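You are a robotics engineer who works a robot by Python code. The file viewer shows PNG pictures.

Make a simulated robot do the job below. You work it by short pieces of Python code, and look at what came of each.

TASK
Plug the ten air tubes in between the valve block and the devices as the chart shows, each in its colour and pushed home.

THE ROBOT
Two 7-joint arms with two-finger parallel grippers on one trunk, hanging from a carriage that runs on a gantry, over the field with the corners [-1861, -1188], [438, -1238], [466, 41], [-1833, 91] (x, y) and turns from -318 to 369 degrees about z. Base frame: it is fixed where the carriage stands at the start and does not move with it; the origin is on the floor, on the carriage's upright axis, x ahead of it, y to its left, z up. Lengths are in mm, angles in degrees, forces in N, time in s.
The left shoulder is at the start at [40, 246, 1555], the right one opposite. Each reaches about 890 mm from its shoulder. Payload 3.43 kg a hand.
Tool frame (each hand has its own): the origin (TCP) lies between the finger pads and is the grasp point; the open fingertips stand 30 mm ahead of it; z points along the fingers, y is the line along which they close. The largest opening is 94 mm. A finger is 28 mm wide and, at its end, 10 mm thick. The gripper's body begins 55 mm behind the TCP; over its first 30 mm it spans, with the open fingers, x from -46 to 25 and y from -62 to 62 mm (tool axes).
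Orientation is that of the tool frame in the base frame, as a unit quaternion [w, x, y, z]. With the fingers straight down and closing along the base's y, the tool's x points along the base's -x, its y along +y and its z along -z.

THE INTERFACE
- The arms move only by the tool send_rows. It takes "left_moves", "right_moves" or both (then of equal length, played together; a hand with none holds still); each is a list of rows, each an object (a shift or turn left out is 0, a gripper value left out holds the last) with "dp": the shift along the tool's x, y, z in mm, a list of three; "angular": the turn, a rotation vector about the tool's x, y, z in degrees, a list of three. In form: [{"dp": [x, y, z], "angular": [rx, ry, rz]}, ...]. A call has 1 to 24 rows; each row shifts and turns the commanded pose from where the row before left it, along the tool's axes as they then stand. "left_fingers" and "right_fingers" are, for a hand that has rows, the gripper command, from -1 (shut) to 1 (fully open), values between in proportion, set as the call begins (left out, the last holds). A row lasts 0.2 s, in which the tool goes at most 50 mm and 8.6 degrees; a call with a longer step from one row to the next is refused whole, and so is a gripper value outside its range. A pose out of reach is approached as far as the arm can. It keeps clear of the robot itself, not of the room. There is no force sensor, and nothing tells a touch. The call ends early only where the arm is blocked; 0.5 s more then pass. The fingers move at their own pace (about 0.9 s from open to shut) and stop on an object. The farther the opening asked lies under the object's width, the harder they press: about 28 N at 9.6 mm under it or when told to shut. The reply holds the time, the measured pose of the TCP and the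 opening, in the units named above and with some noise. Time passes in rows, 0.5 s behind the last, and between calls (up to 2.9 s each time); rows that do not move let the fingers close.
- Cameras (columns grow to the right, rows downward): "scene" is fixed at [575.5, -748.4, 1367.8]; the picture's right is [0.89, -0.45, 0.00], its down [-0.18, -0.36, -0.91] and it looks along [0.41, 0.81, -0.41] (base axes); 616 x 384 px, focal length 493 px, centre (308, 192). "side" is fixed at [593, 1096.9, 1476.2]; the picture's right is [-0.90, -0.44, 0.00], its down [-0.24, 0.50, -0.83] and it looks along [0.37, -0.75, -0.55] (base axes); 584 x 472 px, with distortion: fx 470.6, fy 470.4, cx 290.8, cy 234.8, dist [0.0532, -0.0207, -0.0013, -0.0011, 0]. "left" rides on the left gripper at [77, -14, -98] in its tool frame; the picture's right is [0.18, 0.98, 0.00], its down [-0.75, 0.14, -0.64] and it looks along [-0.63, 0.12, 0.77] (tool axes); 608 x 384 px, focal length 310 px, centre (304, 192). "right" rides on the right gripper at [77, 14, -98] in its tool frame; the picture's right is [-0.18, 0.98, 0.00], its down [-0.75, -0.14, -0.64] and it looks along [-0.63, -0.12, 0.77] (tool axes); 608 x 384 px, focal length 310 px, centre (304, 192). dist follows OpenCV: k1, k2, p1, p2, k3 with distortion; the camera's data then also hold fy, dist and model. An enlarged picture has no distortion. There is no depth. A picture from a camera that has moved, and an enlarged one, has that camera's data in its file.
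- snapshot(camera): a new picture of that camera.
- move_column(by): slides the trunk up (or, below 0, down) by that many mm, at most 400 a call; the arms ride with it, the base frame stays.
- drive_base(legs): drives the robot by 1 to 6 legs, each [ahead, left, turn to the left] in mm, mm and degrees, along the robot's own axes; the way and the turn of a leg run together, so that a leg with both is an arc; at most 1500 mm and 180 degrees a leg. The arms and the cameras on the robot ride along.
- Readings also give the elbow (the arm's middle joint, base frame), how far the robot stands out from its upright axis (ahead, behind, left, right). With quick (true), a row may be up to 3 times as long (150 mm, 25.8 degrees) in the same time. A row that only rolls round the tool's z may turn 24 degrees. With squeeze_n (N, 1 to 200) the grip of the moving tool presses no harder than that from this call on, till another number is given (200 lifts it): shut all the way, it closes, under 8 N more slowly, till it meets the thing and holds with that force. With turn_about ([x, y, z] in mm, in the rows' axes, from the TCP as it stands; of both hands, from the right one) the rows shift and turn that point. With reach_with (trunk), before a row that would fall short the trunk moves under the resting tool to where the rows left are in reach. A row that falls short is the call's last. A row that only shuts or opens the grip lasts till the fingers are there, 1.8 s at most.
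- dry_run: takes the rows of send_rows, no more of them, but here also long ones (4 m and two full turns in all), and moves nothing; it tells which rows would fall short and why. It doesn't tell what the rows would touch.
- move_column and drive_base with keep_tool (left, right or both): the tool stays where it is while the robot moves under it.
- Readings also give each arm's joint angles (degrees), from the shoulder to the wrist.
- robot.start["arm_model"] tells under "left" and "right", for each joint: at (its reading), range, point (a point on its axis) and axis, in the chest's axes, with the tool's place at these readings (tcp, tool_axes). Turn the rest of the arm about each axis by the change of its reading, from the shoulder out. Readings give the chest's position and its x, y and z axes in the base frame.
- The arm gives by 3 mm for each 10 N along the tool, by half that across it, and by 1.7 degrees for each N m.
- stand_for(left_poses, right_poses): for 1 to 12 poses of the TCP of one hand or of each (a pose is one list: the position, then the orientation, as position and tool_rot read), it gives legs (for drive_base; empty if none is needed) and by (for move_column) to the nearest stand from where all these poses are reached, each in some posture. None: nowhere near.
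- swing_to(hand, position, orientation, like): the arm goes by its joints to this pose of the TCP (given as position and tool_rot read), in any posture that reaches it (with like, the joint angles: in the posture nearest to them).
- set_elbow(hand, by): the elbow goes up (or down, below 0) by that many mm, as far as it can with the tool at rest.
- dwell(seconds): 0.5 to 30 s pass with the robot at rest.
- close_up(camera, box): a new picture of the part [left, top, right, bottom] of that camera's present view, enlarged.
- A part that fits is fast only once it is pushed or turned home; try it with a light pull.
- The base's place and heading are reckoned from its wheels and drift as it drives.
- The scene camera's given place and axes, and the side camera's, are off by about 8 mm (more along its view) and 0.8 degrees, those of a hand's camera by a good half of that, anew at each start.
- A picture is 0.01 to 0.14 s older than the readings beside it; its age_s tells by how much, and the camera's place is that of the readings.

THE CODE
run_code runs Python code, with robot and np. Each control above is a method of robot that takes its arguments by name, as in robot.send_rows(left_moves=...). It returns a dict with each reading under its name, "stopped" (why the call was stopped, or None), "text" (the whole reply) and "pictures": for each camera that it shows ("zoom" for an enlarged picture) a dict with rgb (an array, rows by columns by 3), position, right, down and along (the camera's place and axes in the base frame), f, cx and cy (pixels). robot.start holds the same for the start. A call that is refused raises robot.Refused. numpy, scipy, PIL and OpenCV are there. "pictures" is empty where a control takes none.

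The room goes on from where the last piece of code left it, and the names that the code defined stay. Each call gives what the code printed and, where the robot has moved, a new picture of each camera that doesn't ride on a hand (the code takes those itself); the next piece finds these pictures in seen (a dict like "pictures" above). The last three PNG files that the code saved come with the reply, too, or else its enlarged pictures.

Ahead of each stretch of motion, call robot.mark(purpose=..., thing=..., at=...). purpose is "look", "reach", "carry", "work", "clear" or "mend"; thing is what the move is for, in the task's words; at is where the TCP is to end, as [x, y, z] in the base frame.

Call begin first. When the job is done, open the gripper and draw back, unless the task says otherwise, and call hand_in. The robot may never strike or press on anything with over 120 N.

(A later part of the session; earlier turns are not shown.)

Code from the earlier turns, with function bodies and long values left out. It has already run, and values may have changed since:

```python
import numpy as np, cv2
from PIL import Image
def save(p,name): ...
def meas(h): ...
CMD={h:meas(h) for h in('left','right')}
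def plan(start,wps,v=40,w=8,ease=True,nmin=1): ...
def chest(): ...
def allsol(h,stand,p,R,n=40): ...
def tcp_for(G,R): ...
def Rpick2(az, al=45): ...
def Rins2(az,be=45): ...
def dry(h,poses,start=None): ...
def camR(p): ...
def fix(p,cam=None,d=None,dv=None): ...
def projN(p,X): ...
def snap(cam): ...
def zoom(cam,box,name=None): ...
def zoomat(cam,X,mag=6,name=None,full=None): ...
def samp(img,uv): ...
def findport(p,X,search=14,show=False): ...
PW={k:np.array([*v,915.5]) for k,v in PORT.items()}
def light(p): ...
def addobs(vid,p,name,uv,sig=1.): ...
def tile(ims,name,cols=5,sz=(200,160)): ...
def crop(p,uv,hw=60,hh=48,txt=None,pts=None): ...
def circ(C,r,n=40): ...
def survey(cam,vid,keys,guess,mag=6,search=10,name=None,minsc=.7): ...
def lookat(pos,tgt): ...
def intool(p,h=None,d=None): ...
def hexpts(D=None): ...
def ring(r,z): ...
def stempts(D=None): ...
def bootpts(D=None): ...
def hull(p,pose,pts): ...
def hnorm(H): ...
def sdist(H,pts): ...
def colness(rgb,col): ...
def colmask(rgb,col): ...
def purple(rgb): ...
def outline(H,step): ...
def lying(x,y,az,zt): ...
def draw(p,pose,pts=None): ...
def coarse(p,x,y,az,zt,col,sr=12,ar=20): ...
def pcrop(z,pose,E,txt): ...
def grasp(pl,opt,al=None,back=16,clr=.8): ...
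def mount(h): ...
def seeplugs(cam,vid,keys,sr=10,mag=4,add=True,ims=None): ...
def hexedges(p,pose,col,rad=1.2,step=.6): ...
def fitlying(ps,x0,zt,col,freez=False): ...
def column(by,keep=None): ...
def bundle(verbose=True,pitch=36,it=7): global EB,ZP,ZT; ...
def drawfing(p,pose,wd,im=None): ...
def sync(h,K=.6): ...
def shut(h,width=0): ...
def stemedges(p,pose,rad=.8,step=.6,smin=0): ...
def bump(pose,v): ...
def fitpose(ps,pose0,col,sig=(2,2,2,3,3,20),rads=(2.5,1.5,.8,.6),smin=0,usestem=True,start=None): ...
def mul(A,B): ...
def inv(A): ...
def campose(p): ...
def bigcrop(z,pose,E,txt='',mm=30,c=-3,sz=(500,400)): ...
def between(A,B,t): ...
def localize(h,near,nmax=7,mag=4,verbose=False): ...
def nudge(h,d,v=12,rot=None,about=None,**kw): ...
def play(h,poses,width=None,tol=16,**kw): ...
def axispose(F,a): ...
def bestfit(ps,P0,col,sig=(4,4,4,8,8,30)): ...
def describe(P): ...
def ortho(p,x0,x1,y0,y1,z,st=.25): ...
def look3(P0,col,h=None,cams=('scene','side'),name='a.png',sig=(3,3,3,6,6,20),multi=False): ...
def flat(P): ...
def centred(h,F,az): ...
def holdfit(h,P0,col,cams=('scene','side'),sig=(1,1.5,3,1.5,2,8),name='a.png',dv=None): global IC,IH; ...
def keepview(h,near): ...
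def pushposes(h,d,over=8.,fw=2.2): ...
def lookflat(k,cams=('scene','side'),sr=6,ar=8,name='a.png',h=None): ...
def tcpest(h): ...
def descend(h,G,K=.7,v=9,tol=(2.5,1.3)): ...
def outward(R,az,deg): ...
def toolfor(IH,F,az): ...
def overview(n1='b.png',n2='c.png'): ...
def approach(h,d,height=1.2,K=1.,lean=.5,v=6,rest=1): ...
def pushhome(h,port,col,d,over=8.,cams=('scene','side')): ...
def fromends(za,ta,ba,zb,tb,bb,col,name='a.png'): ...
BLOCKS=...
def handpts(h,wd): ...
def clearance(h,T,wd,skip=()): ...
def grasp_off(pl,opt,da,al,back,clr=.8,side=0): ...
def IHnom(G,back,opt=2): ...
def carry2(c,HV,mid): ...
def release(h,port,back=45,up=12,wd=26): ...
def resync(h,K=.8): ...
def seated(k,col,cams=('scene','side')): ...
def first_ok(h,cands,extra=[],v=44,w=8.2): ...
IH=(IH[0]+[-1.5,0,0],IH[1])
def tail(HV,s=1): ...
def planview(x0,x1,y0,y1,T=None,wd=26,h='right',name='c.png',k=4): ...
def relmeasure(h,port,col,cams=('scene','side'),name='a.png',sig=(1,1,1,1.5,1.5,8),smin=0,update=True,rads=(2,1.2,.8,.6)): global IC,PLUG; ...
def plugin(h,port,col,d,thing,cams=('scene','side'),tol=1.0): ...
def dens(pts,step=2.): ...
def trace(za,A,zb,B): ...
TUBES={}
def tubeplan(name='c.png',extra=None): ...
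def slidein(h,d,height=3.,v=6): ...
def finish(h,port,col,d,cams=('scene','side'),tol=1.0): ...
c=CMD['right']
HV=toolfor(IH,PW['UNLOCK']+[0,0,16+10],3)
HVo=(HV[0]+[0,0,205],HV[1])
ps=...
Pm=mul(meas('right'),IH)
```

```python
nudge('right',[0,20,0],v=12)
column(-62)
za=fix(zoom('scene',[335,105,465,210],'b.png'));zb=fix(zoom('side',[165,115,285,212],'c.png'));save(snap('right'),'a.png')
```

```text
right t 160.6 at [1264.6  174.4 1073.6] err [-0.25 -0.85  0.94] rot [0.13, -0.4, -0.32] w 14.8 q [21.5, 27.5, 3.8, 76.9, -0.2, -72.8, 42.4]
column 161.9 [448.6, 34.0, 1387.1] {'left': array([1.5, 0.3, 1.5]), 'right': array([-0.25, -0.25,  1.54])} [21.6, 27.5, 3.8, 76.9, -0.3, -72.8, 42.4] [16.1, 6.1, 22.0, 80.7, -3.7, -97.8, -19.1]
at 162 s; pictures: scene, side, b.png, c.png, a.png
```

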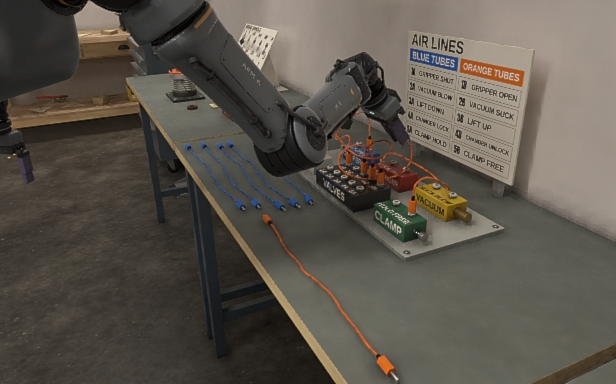

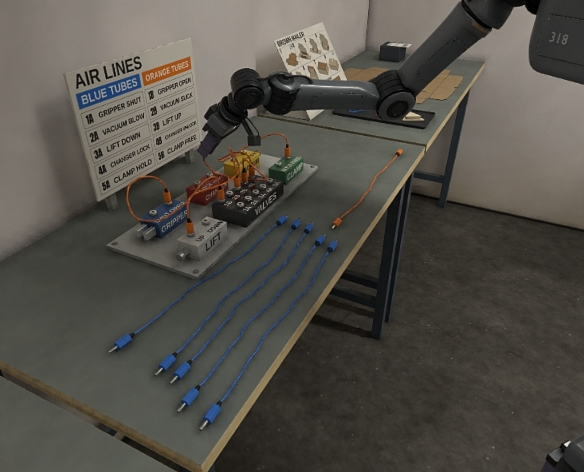

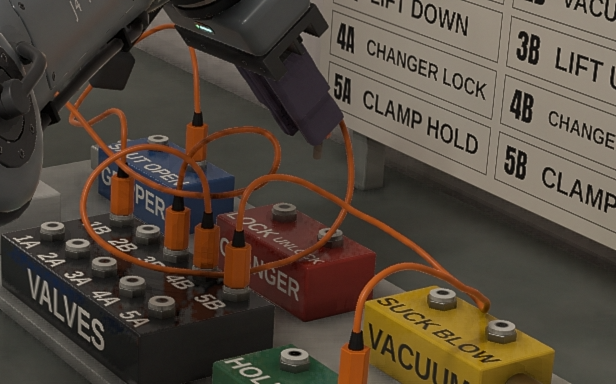

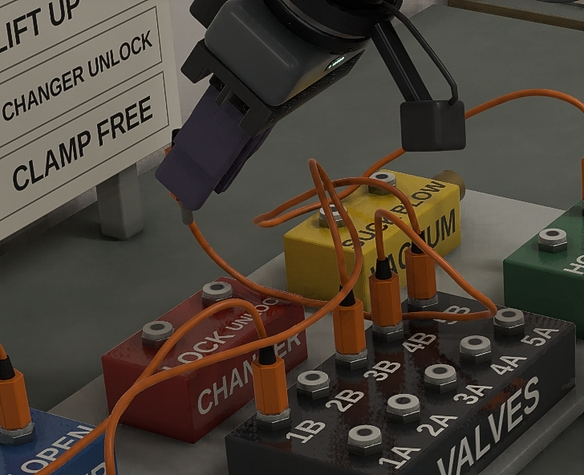

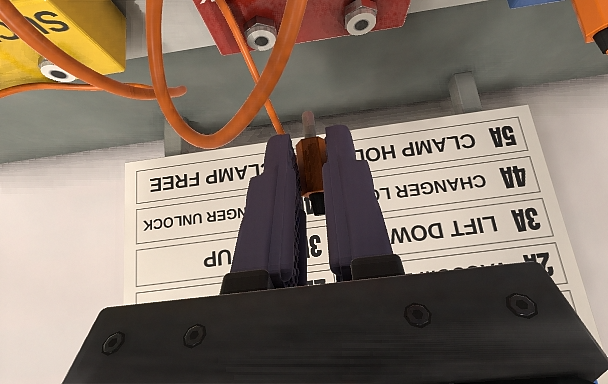

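```python
robot.mark(purpose='mend',thing='orange air tube to UNLOCK: take out the fold and the curl over the A row',at=[1265,185,1130])
T1=toolfor(IH,[1285,160,1110],-55);c=CMD['right']
ps=first_ok('right',[[(c[0]+[0,0,50],c[1]),T1]],v=30)
if ps:
    play('right',ps+[ps[-1]]*2)
    za=fix(zoom('scene',[300,50,480,210],'b.png'));zb=fix(zoom('side',[130,60,310,212],'c.png'));save(snap('right'),'a.png')
```

```text
0 10 every row is in reach
right t 164.4 at [1272.3  179.5 1144.3] err [-0.07  2.13  0.62] rot [0.18, -0.03, 0.14] w 14.8 q [55.2, 33.4, -29.5, 53.4, 18.9, -109.2, 78.9]
at 164 s; pictures: scene, side, b.png, c.png, a.png
```

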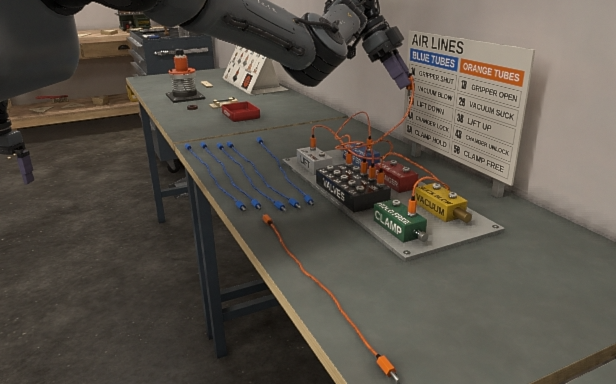

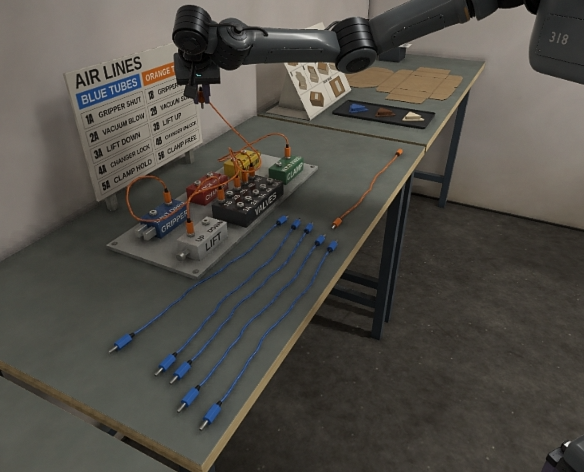

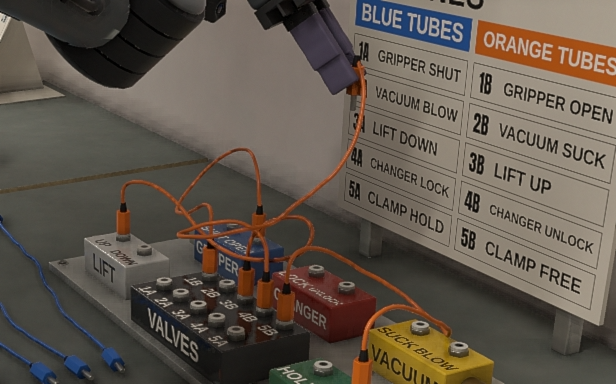

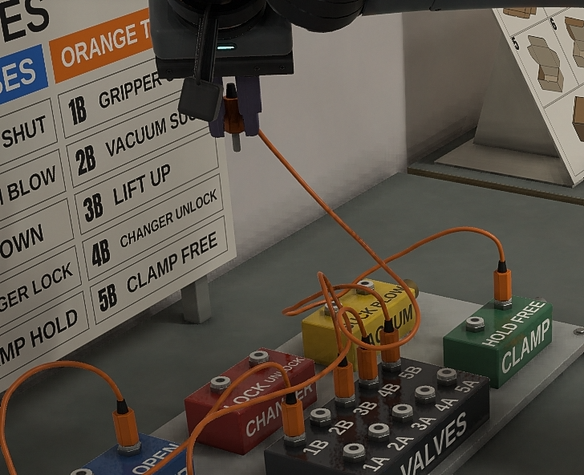

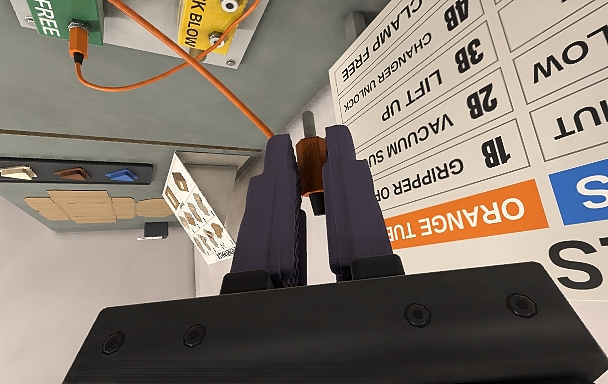

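```python
import inspect
names=[k for k,v in list(globals().items()) if callable(v) and not k.startswith('_') and getattr(v,'__module__',None) in ('__main__',None,'builtins')]
print(names)
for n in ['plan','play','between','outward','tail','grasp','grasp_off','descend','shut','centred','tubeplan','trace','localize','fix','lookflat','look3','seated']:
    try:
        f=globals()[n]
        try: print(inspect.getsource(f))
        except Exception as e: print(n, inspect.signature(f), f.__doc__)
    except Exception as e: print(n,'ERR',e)
overview()
```

```text
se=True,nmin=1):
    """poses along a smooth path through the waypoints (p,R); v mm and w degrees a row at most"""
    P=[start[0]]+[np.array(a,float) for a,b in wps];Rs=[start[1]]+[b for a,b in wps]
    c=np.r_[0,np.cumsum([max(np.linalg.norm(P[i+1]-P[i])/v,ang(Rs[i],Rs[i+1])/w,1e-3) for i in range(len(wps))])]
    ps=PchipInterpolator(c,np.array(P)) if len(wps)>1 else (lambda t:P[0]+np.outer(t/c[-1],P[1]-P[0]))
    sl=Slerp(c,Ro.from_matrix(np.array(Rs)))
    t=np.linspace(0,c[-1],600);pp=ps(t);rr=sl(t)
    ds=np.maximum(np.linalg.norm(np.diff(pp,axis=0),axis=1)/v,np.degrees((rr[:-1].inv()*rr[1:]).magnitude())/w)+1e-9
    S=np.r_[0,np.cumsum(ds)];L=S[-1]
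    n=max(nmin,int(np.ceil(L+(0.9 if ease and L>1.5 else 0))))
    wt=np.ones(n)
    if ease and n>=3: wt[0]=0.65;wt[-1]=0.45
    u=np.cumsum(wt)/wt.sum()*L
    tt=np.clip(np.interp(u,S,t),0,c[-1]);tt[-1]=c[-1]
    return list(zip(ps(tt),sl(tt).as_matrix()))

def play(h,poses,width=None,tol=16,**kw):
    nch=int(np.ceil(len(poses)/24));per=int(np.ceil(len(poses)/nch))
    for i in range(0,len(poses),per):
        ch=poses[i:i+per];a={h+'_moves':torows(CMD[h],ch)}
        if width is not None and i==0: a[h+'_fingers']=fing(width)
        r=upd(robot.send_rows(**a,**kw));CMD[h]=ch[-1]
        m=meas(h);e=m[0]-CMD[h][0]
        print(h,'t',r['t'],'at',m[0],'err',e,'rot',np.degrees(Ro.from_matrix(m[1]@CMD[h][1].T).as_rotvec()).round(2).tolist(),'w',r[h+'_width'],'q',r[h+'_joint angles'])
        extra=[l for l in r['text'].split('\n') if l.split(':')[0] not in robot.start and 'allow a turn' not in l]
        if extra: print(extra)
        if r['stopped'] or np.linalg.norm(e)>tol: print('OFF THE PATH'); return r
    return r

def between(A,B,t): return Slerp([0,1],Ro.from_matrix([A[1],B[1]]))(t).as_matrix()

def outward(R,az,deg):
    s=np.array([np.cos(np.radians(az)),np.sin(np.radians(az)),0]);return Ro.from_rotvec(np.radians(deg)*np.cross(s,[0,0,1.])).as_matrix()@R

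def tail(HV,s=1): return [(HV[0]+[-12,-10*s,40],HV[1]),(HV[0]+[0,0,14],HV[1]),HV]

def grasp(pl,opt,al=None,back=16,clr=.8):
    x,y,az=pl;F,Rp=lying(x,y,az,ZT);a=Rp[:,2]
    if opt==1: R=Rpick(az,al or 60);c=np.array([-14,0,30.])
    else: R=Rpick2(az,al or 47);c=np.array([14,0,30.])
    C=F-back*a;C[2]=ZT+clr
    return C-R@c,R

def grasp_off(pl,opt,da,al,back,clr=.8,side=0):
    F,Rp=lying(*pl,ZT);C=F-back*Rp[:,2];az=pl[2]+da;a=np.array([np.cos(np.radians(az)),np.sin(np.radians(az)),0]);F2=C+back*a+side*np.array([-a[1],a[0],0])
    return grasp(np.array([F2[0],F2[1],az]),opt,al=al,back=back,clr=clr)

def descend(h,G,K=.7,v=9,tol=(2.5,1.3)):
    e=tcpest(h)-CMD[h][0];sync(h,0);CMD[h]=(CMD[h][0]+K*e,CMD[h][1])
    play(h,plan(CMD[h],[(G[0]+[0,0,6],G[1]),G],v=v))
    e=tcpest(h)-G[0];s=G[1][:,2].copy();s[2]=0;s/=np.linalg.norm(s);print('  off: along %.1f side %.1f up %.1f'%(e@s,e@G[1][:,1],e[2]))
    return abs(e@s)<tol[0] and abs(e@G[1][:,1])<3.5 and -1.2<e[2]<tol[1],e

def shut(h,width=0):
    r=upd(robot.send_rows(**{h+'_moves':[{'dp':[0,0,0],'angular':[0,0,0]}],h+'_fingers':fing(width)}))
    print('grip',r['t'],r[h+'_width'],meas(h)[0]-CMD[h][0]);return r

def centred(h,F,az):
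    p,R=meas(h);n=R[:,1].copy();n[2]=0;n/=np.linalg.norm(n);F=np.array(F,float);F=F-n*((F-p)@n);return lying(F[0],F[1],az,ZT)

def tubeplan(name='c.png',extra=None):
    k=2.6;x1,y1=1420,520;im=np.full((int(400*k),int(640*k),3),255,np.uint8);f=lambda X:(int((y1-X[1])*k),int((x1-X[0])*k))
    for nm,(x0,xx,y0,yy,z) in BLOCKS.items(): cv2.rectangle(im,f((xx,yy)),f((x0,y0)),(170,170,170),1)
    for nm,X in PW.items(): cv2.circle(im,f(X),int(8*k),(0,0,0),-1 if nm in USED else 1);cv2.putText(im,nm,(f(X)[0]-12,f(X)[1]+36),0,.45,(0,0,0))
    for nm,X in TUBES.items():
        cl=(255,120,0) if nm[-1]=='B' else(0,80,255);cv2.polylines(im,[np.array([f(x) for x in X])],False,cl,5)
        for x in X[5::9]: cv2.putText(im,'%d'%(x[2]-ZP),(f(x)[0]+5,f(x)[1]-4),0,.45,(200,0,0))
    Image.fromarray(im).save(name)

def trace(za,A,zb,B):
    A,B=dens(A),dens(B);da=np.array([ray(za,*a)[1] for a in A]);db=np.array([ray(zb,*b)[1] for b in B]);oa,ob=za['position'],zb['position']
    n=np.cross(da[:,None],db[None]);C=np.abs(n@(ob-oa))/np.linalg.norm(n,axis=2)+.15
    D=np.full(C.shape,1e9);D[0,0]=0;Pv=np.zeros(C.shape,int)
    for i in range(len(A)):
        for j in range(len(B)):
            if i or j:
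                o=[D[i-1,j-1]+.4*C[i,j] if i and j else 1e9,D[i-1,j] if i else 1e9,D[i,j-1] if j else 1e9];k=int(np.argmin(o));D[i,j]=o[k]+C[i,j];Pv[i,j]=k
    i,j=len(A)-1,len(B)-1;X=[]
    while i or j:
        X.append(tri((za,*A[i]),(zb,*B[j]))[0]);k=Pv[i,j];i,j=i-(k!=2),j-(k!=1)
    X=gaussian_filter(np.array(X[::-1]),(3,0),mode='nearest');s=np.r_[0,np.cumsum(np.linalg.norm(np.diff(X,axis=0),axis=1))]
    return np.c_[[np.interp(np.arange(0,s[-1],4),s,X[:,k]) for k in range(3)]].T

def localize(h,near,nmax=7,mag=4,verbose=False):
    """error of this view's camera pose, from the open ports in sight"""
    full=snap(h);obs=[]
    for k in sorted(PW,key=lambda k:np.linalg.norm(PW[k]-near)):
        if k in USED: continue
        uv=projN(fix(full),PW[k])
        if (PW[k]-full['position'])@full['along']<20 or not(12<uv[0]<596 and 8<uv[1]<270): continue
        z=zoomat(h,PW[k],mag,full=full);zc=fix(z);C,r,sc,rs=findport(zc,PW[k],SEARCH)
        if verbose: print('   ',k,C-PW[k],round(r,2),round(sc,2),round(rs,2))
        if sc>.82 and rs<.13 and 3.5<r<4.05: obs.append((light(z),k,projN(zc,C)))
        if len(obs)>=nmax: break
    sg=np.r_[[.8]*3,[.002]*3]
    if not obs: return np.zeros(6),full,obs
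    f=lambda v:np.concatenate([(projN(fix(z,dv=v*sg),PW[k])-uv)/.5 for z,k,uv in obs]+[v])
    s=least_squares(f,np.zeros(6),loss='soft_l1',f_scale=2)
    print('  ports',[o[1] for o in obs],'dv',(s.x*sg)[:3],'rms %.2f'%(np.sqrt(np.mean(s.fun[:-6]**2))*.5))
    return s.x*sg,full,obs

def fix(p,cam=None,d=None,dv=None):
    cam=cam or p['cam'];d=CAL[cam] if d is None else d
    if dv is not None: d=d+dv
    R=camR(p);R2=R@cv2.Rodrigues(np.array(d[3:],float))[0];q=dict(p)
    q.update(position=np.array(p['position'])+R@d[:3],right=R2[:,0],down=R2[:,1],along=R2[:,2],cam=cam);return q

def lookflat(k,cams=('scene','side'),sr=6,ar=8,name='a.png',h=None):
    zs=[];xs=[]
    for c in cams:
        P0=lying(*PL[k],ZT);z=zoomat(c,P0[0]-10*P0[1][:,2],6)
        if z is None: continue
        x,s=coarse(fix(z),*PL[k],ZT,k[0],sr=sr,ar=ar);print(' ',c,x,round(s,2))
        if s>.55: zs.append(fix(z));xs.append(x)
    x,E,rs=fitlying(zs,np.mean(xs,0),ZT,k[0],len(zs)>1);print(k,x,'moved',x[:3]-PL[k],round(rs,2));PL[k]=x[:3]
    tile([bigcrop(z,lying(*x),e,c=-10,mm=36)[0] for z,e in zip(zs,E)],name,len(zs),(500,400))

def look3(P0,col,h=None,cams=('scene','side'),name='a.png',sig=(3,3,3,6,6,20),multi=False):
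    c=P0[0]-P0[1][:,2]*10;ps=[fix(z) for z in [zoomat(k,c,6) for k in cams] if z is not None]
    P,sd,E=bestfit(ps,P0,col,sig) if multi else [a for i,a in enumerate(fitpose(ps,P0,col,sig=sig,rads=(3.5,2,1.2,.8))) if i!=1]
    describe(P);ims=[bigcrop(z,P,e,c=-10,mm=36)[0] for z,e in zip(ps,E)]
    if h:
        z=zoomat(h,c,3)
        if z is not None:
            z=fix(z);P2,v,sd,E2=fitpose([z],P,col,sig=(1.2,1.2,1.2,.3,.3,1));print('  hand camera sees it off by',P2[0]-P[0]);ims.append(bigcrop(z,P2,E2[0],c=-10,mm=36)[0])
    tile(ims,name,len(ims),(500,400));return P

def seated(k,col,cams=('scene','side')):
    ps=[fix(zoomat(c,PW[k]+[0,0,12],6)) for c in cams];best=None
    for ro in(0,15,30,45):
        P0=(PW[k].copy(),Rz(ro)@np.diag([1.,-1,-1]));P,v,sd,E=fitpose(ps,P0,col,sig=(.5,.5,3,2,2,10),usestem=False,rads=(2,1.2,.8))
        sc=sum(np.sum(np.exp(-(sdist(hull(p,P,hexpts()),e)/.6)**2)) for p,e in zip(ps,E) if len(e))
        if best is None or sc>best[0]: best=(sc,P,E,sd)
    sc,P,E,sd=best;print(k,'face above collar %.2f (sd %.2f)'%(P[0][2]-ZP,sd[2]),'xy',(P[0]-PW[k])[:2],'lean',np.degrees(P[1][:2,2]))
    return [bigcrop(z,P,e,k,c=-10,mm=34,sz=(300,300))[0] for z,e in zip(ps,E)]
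at 164 s; pictures: b.png, c.png
```

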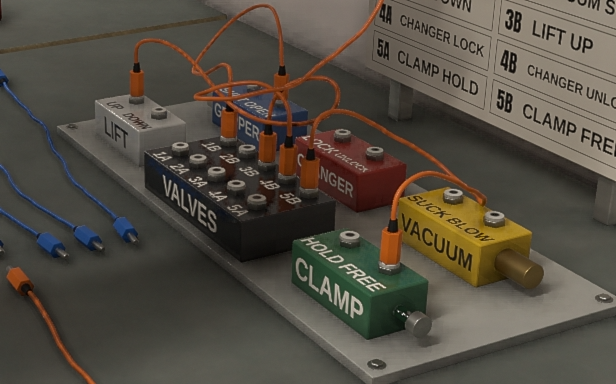

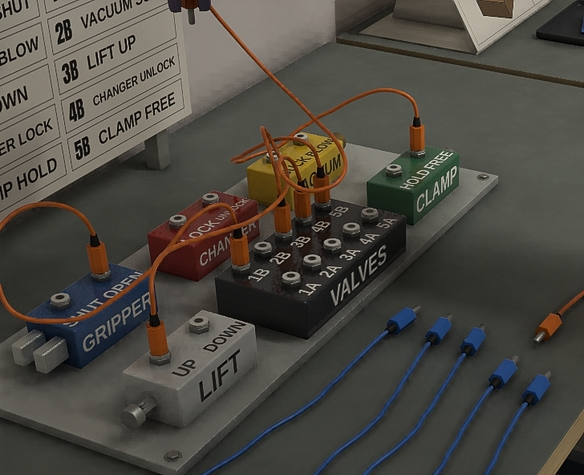

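```python
print(names)
h='right'
m=meas(h);print(m[0],CMD[h][0],m[1],IH)
zs=[zoomat('scene',m[0],5),zoomat('side',m[0],5)]
tile([z['rgb'] for z in zs],'a.png',2,(616,440))
zoom('scene',[290,40,500,220],'b.png');zoom('side',[160,50,340,230],'c.png')
```

```text
['save', 'zoom', 'info', 'ray', 'tri', 'onz', 'proj', 'ony', 'rodr', 'fk', 'ik', 'Rz', 'Rpick', 'Rins', 'reach', 'evalstand', 'upd', 'q2R', 'R2q', 'meas', 'arc', 'ang', 'plan', 'torows', 'dry', 'fing', 'play', 'chest', 'simpath', 'ikq', 'allsol', 'tcp_for', 'Rpick2', 'Rins2', 'camR', 'fix', 'projN', 'snap', 'zoomat', 'samp', 'findport', 'light', 'addobs', 'tile', 'crop', 'circ', 'survey', 'bundle', 'lookat', 'intool', 'sh', 'hexpts', 'ring', 'stempts', 'bootpts', 'hull', 'hnorm', 'sdist', 'colness', 'colmask', 'purple', 'outline', 'hexedges', 'lying', 'draw', 'coarse', 'fitlying', 'pcrop', 'grasp', 'mount', 'seeplugs', 'column', 'drawfing', 'sync', 'shut', 'stemedges', 'bump', 'fitpose', 'mul', 'inv', 'campose', 'bigcrop', 'toolfor', 'between', 'localize', 'relmeasure', 'nudge', 'axispose', 'bestfit', 'describe', 'ortho', 'look3', 'flat', 'centred', 'holdfit', 'keepview', 'approach', 'pushposes', 'lookflat', 'tcpest', 'descend', 'outward', 'tail', 'overview', 'pushhome', 'fromends', 'handpts', 'clearance', 'grasp_off', 'IHnom', 'carry2', 'release', 'resync', 'seated', 'first_ok', 'plugin', 'planview', 'dens', 'trace', 'tubeplan', 'slidein', 'finish']
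[1272.3  179.5 1144.3] [1272.37  177.37 1143.68] [[-0.46  0.82  0.35]
 [ 0.66  0.57 -0.49]
 [-0.6   0.   -0.8 ]] (array([ 3.08,  1.23, 39.83]), array([[ 0.8 , -0.01,  0.6 ],
       [ 0.02,  1.  , -0.01],
       [-0.6 ,  0.02,  0.8 ]]))
at 164 s; pictures: a.png, b.png, c.png
```

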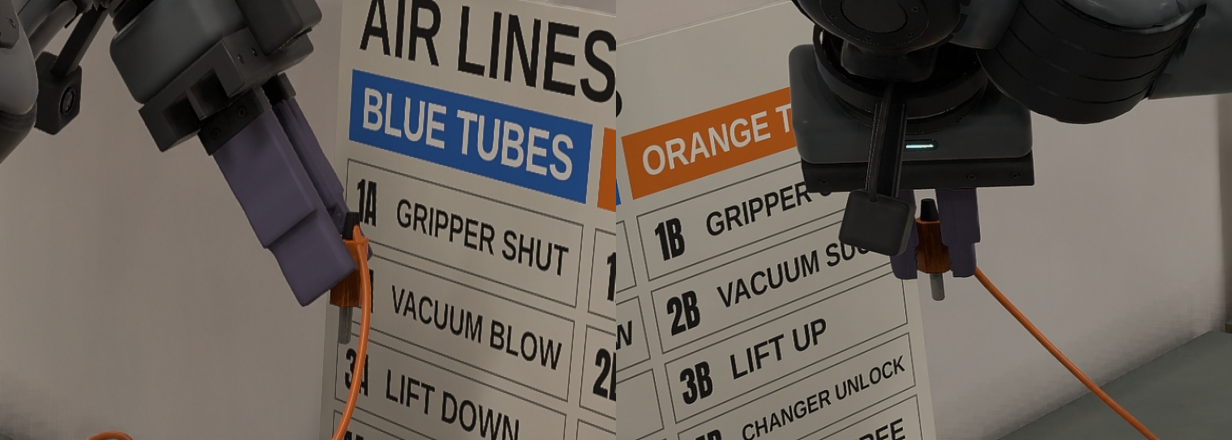

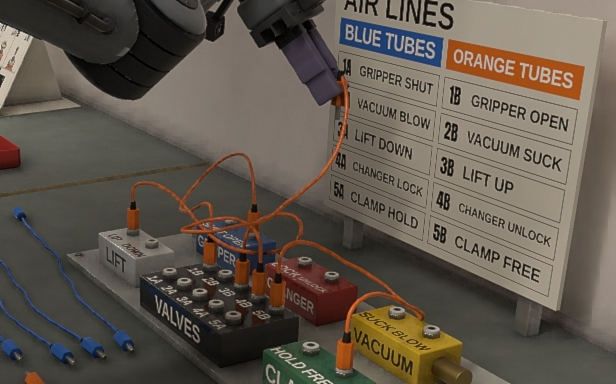

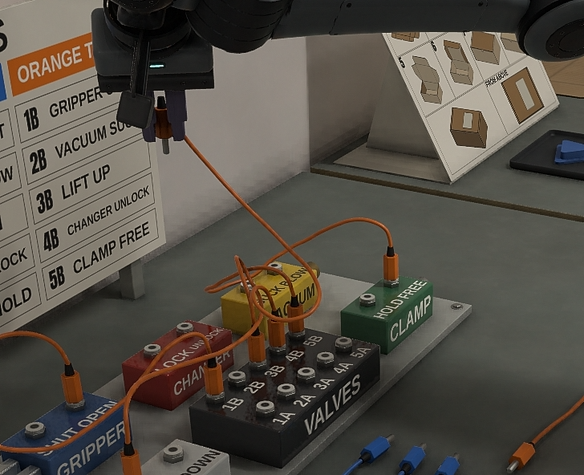

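```python
za=zoom('scene',[340,60,460,200]);zb=zoom('side',[190,70,290,190])
print(za['rgb'].shape,zb['rgb'].shape)
def grid(z,name,sc=2):
    im=cv2.resize(z['rgb'],None,fx=sc,fy=sc,interpolation=cv2.INTER_CUBIC);im=np.clip(im*1.35,0,255).astype(np.uint8)
    for x in range(0,z['rgb'].shape[1],50): cv2.line(im,(x*sc,0),(x*sc,8),(255,255,0),1);cv2.putText(im,str(x),(x*sc+2,20),0,.4,(255,255,0))
    for y in range(0,z['rgb'].shape[0],50): cv2.line(im,(0,y*sc),(8,y*sc),(255,255,0),1);cv2.putText(im,str(y),(10,y*sc+4),0,.4,(255,255,0))
    Image.fromarray(im).save(name)
grid(za,'a.png');grid(zb,'b.png')
zh=snap('right');save(zh,'c.png')
```

```text
(384, 616, 3) (475, 584, 3)
at 164 s; pictures: a.png, b.png, c.png
```

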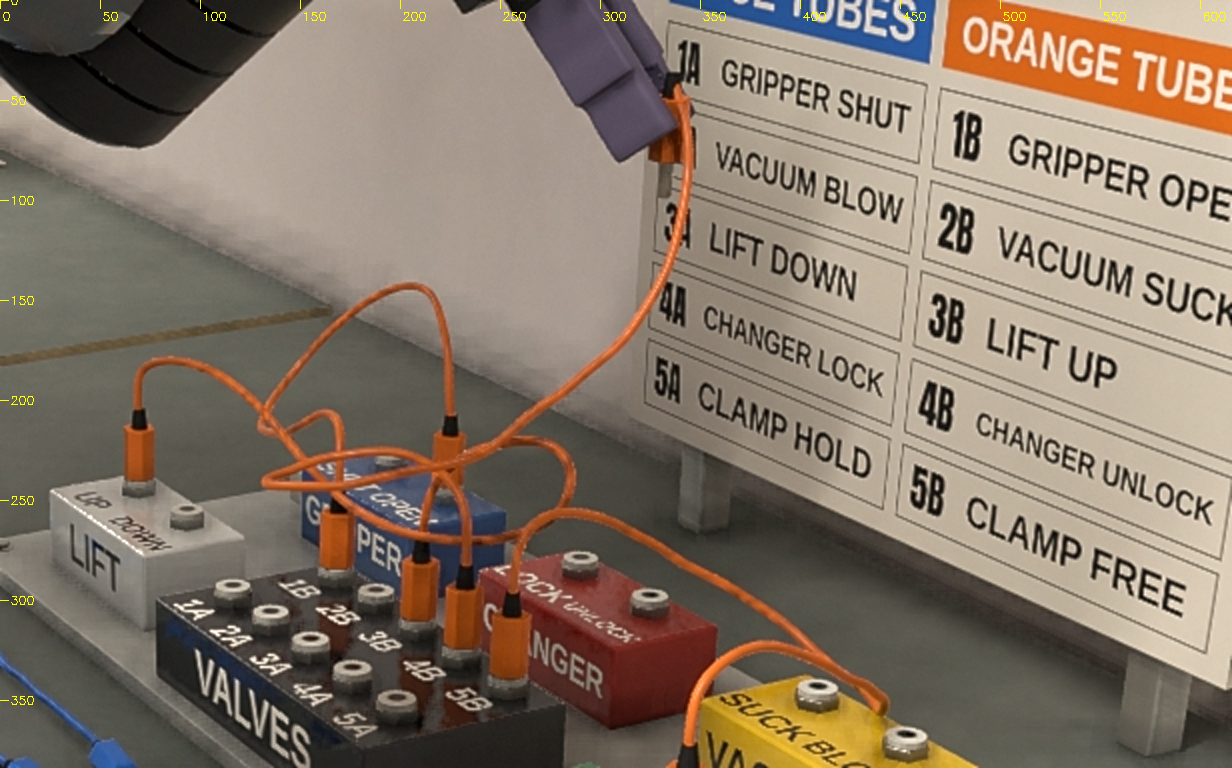

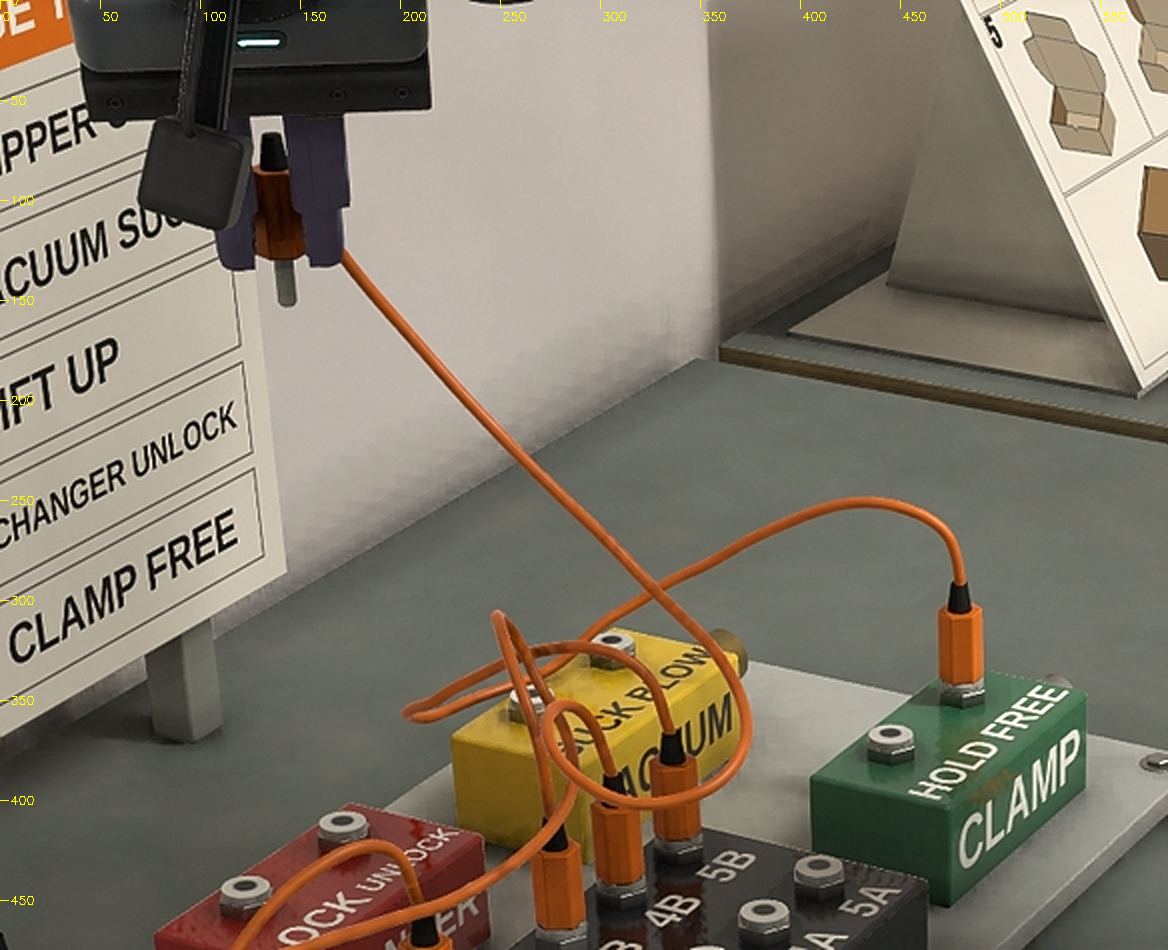

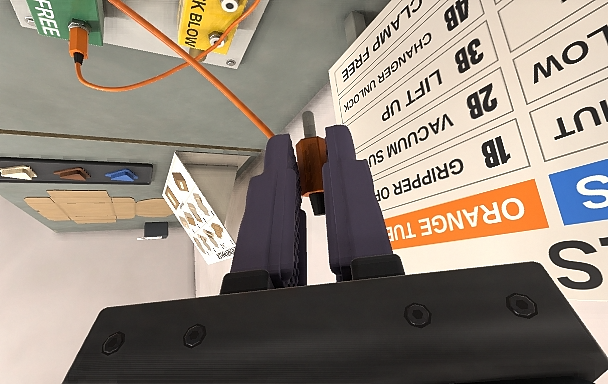

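```python
A=np.array([(466,570),(466,520),(456,485),(430,463),(390,452),(340,455),(295,468),(266,483),(300,486),(360,478),(420,469),(480,452),(540,408),(600,360),(640,320),(672,255),(687,185),(685,120),(676,92)])/2
B=np.array([(612,778),(604,742),(588,712),(568,703),(551,722),(553,755),(585,790),(630,804),(690,797),(732,773),(747,735),(738,685),(700,630),(640,565),(560,480),(480,395),(400,308),(345,255),(300,195),(277,168)])/2
X=trace(fix(za),A,fix(zb),B);print(len(X)*4);print(X[::5].round(0));print(X[-6:])
TUBES['4B']=X;tubeplan('c.png')
P=mul(meas('right'),IH);print(P[0]-26*P[1][:,2])
```

```text
436
[[1183.  151.  954.]
 [1185.  156.  974.]
 [1185.  171.  986.]
 [1178.  188.  992.]
 [1169.  206.  990.]
 [1154.  218.  987.]
 [1135.  219.  984.]
 [1119.  208.  985.]
 [1113.  190.  990.]
 [1120.  172.  994.]
 [1132.  157.  999.]
 [1147.  145. 1003.]
 [1164.  134. 1008.]
 [1181.  128. 1016.]
 [1197.  125. 1027.]
 [1214.  122. 1038.]
 [1230.  120. 1049.]
 [1245.  120. 1062.]
 [1258.  124. 1077.]
 [1269.  131. 1093.]
 [1278.  140. 1108.]
 [1283.  149. 1125.]]
[[1281.34  144.9  1118.21]
 [1282.27  146.76 1121.63]
 [1283.07  148.75 1125.  ]
 [1283.76  150.91 1128.3 ]
 [1284.29  153.25 1131.5 ]
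 [1284.59  155.76 1134.6 ]]
[1285.8   162.75 1136.58]
at 164 s; pictures: c.png
```

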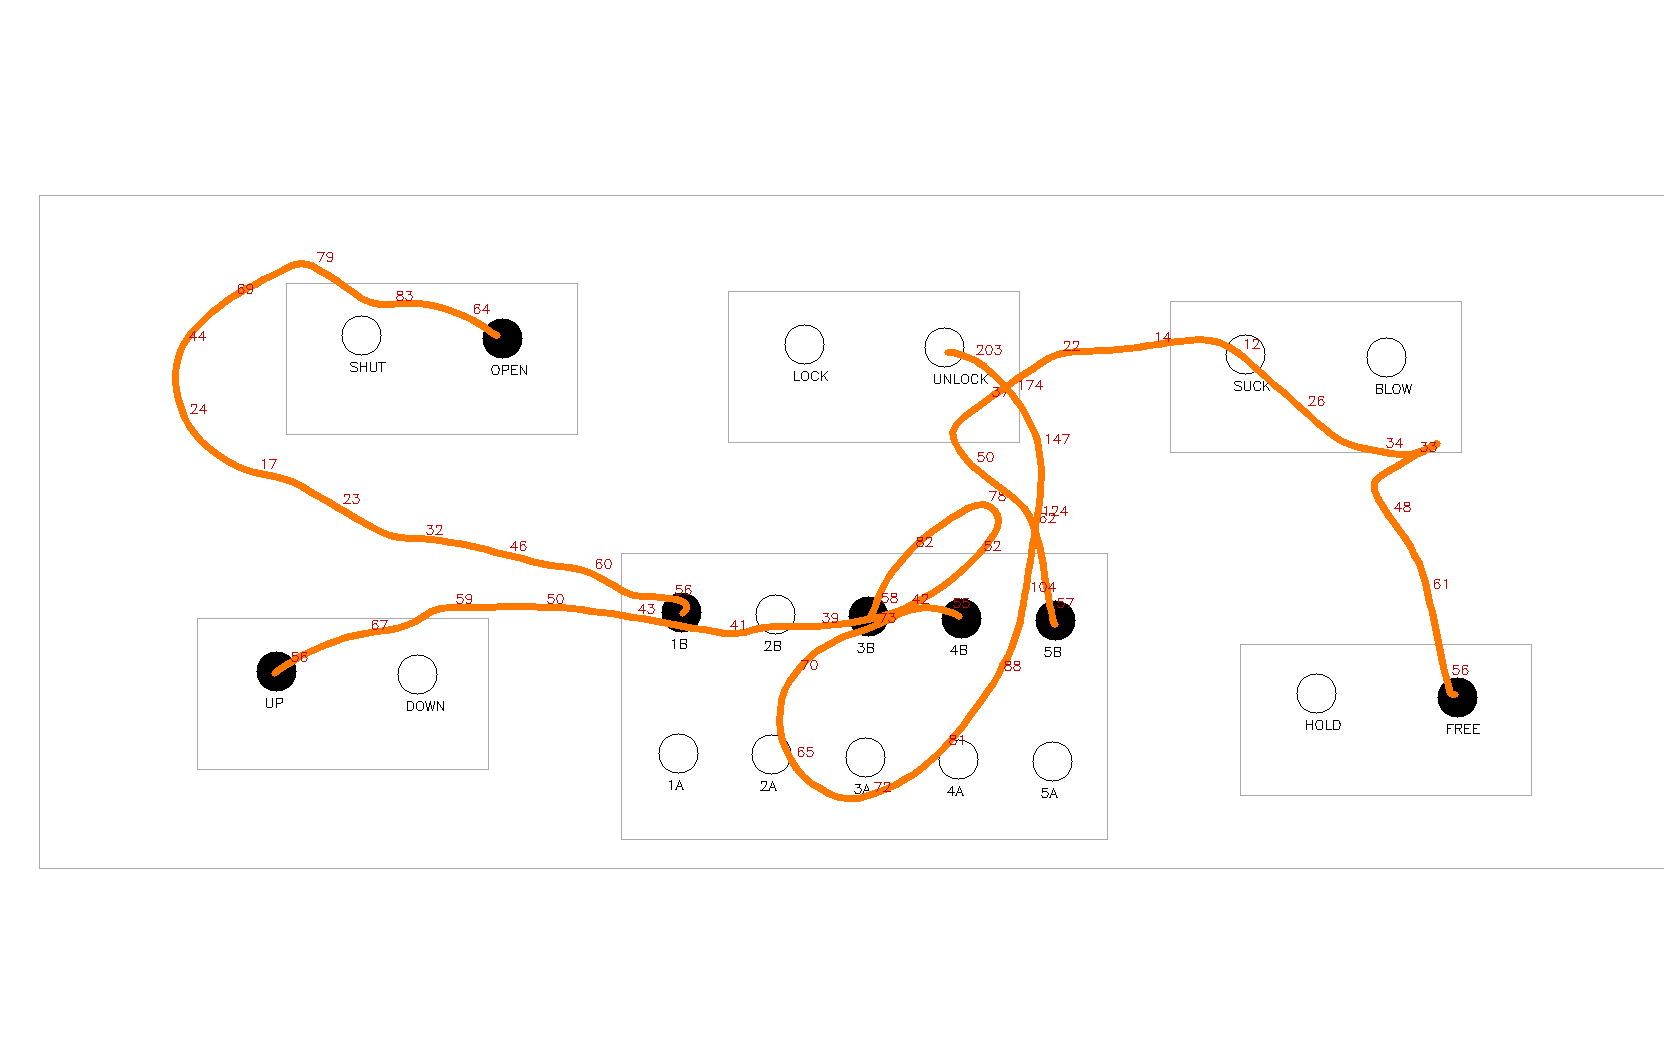

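```python
h='right'
T1=toolfor(IH,[1335,170,1235],50)
Tm=toolfor(IH,[1310,165,1175],-5)
ps=plan(CMD[h],[Tm,T1],v=22,w=8)
print(len(ps),dry(h,ps))
for az in (70,90):
    print(az,dry(h,plan(CMD[h],[Tm,toolfor(IH,[1335,170,1235],az)],v=22,w=8)))
```

```text
15 every row is in reach
70 every row is in reach
90 every row is in reach
at 164 s; pictures: scene, side
```

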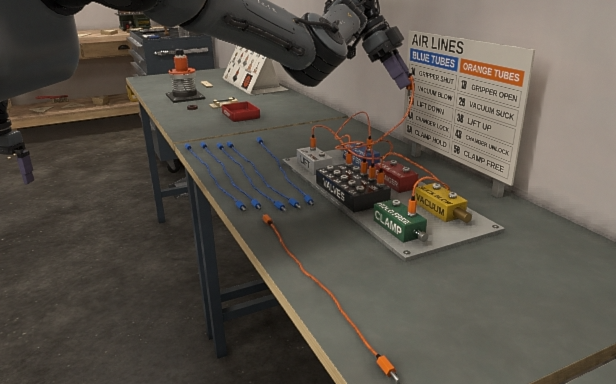

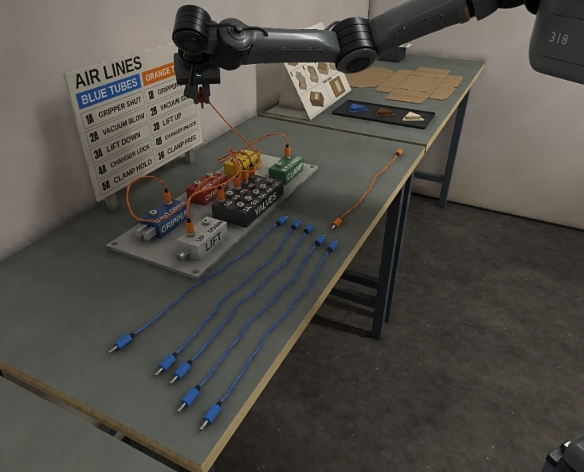

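```python
robot.mark(purpose='mend',thing='curled orange tube from 4B',at=T1[0].round(1).tolist())
r=play(h,ps)
zoom('scene',[290,0,500,220],'b.png');zoom('side',[140,20,350,230],'c.png')
m=meas(h);zs=[zoomat('scene',m[0],5),zoomat('side',m[0],5)]
tile([z['rgb'] for z in zs if z is not None],'a.png',2,(616,440))
```

```text
right t 168.0 at [1319.8  152.8 1268.8] err [-1.69 -0.5   0.12] rot [0.08, -0.19, -0.19] w 14.8 q [58.2, 18.6, 45.7, 72.1, -26.7, -99.3, -19.5]
at 168 s; pictures: scene, side, b.png, c.png, a.png
```

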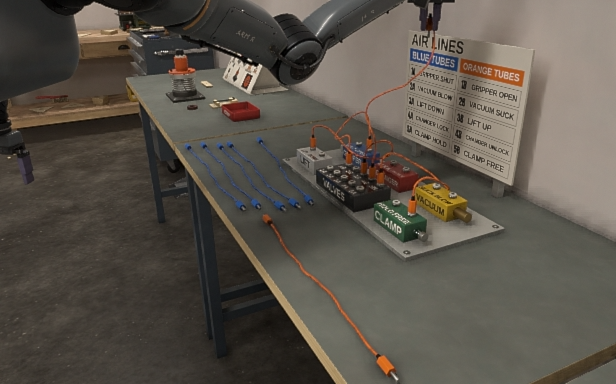

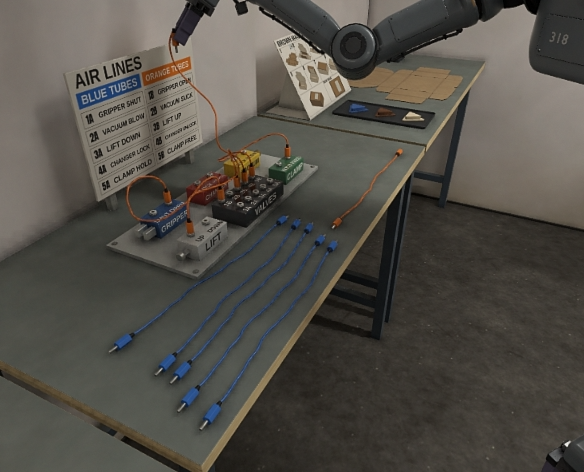

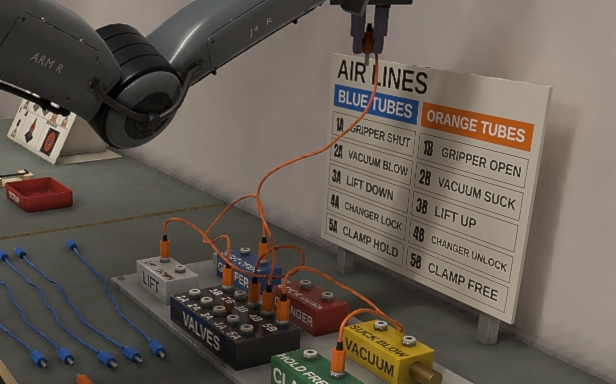

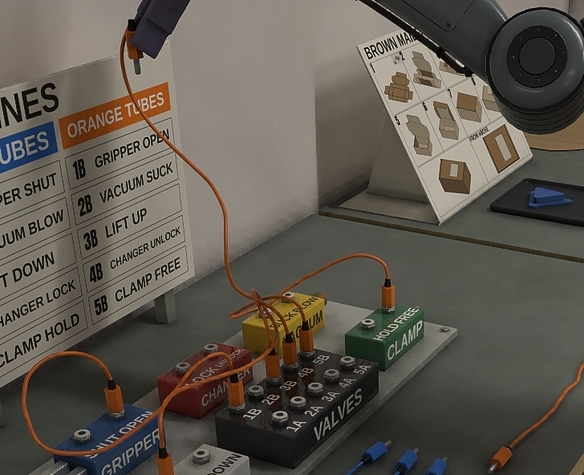

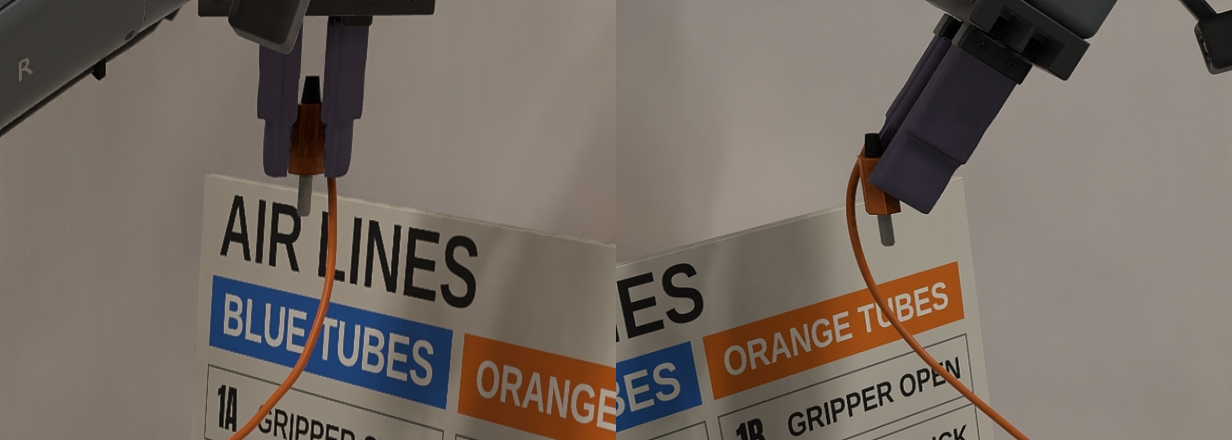

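```python
T2=toolfor(IH,[1300,162,1060],35)
ps=plan(CMD[h],[T2],v=22,w=8);print(len(ps),dry(h,ps))
robot.mark(purpose='carry',thing='orange plug of the 4B tube to CHANGER UNLOCK',at=T2[0].round(1).tolist())
r=play(h,ps)
zoom('scene',[290,40,500,220],'b.png');zoom('side',[140,50,350,230],'c.png')
m=meas(h);zs=[zoomat('scene',m[0],5),zoomat('side',m[0],5)]
tile([z['rgb'] for z in zs if z is not None],'a.png',2,(616,440))
```

```text
10 every row is in reach
right t 170.4 at [1282.1  150.6 1092.6] err [-0.53  1.23 -1.08] rot [0.25, -0.08, 0.16] w 14.8 q [32.3, 11.5, 41.6, 82.8, -18.8, -80.3, -7.8]
at 170 s; pictures: scene, side, b.png, c.png, a.png
```

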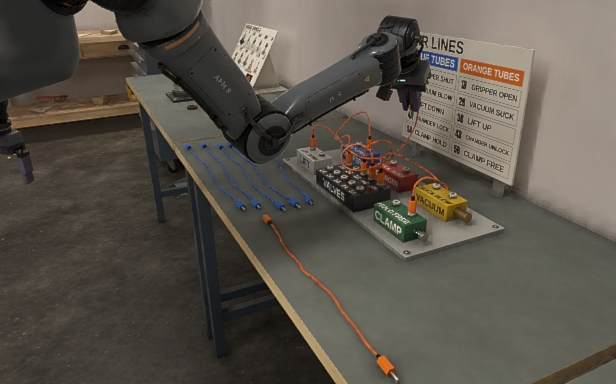

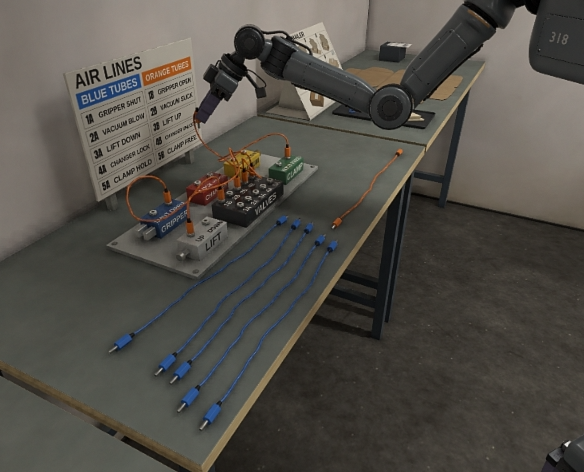

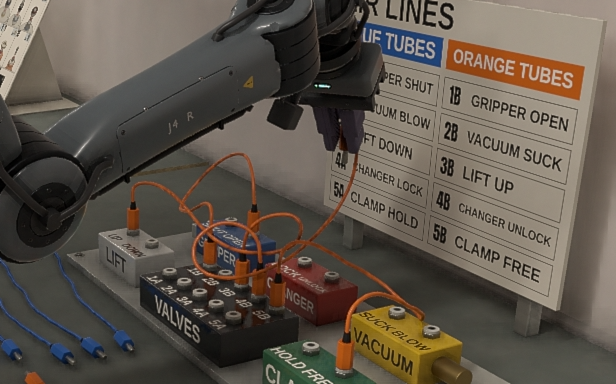

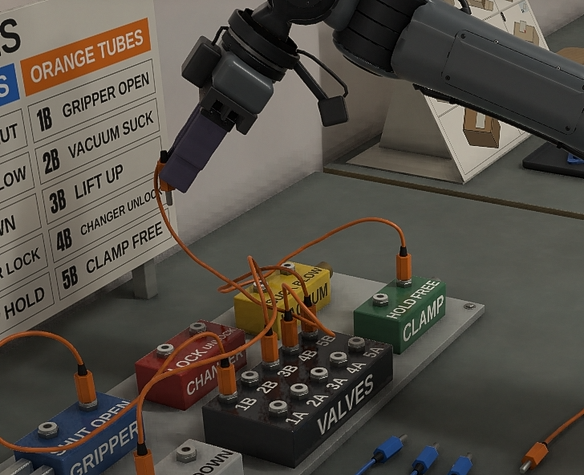

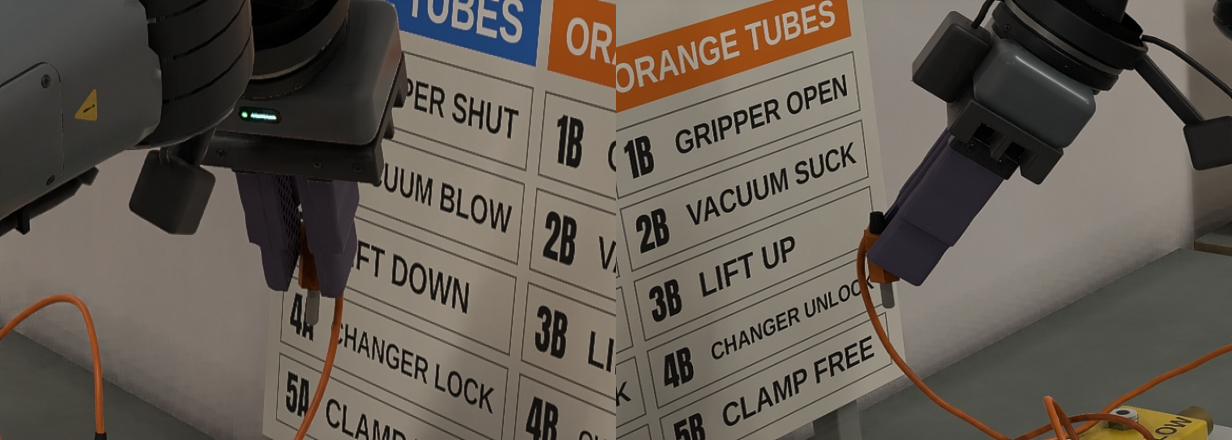

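```python
zh=snap('right');grid(zh,'c.png')
za=zoom('scene',[335,110,455,200]);zb=zoom('side',[180,110,280,200])
grid(za,'a.png');grid(zb,'b.png')
print(robot.start.keys());print({k:v for k,v in r.items() if 'elbow' in k or 'chest' in k}); print(BLOCKS)
```

```text
dict_keys(['stopped', 'text', 't', 'left_position', 'left_tool_rot', 'left_width', 'left_joint angles', 'left_elbow', 'right_position', 'right_tool_rot', 'right_width', 'right_joint angles', 'right_elbow', 'trunk travel left (down, up)', 'robot x, y, heading', 'stands out', 'chest position', 'chest axes', 'pictures', 'arm_model'])
{'left_elbow': [313.2, 340.5, 1071.6], 'right_elbow': [855.3, 17.7, 1121.4], 'chest position': [448.4, 33.9, 1387.1], 'chest axes': [[0.6046, 0.7965, 0.0], [-0.7965, 0.6046, 0.0001], [0.0001, 0.0, 1.0]]}
{'valve': (1097, 1207, 94, 281, 908), 'clamp': (1114, 1172, -69, 43, 908), 'lift': (1124, 1182, 332, 444, 908), 'gripper': (1253, 1311, 298, 410, 908), 'changer': (1250, 1308, 128, 240, 908), 'vacuum': (1246, 1304, -42, 70, 908), 'plate': (1086, 1345, -125, 505, 869)}
at 170 s; pictures: c.png, a.png, b.png
```

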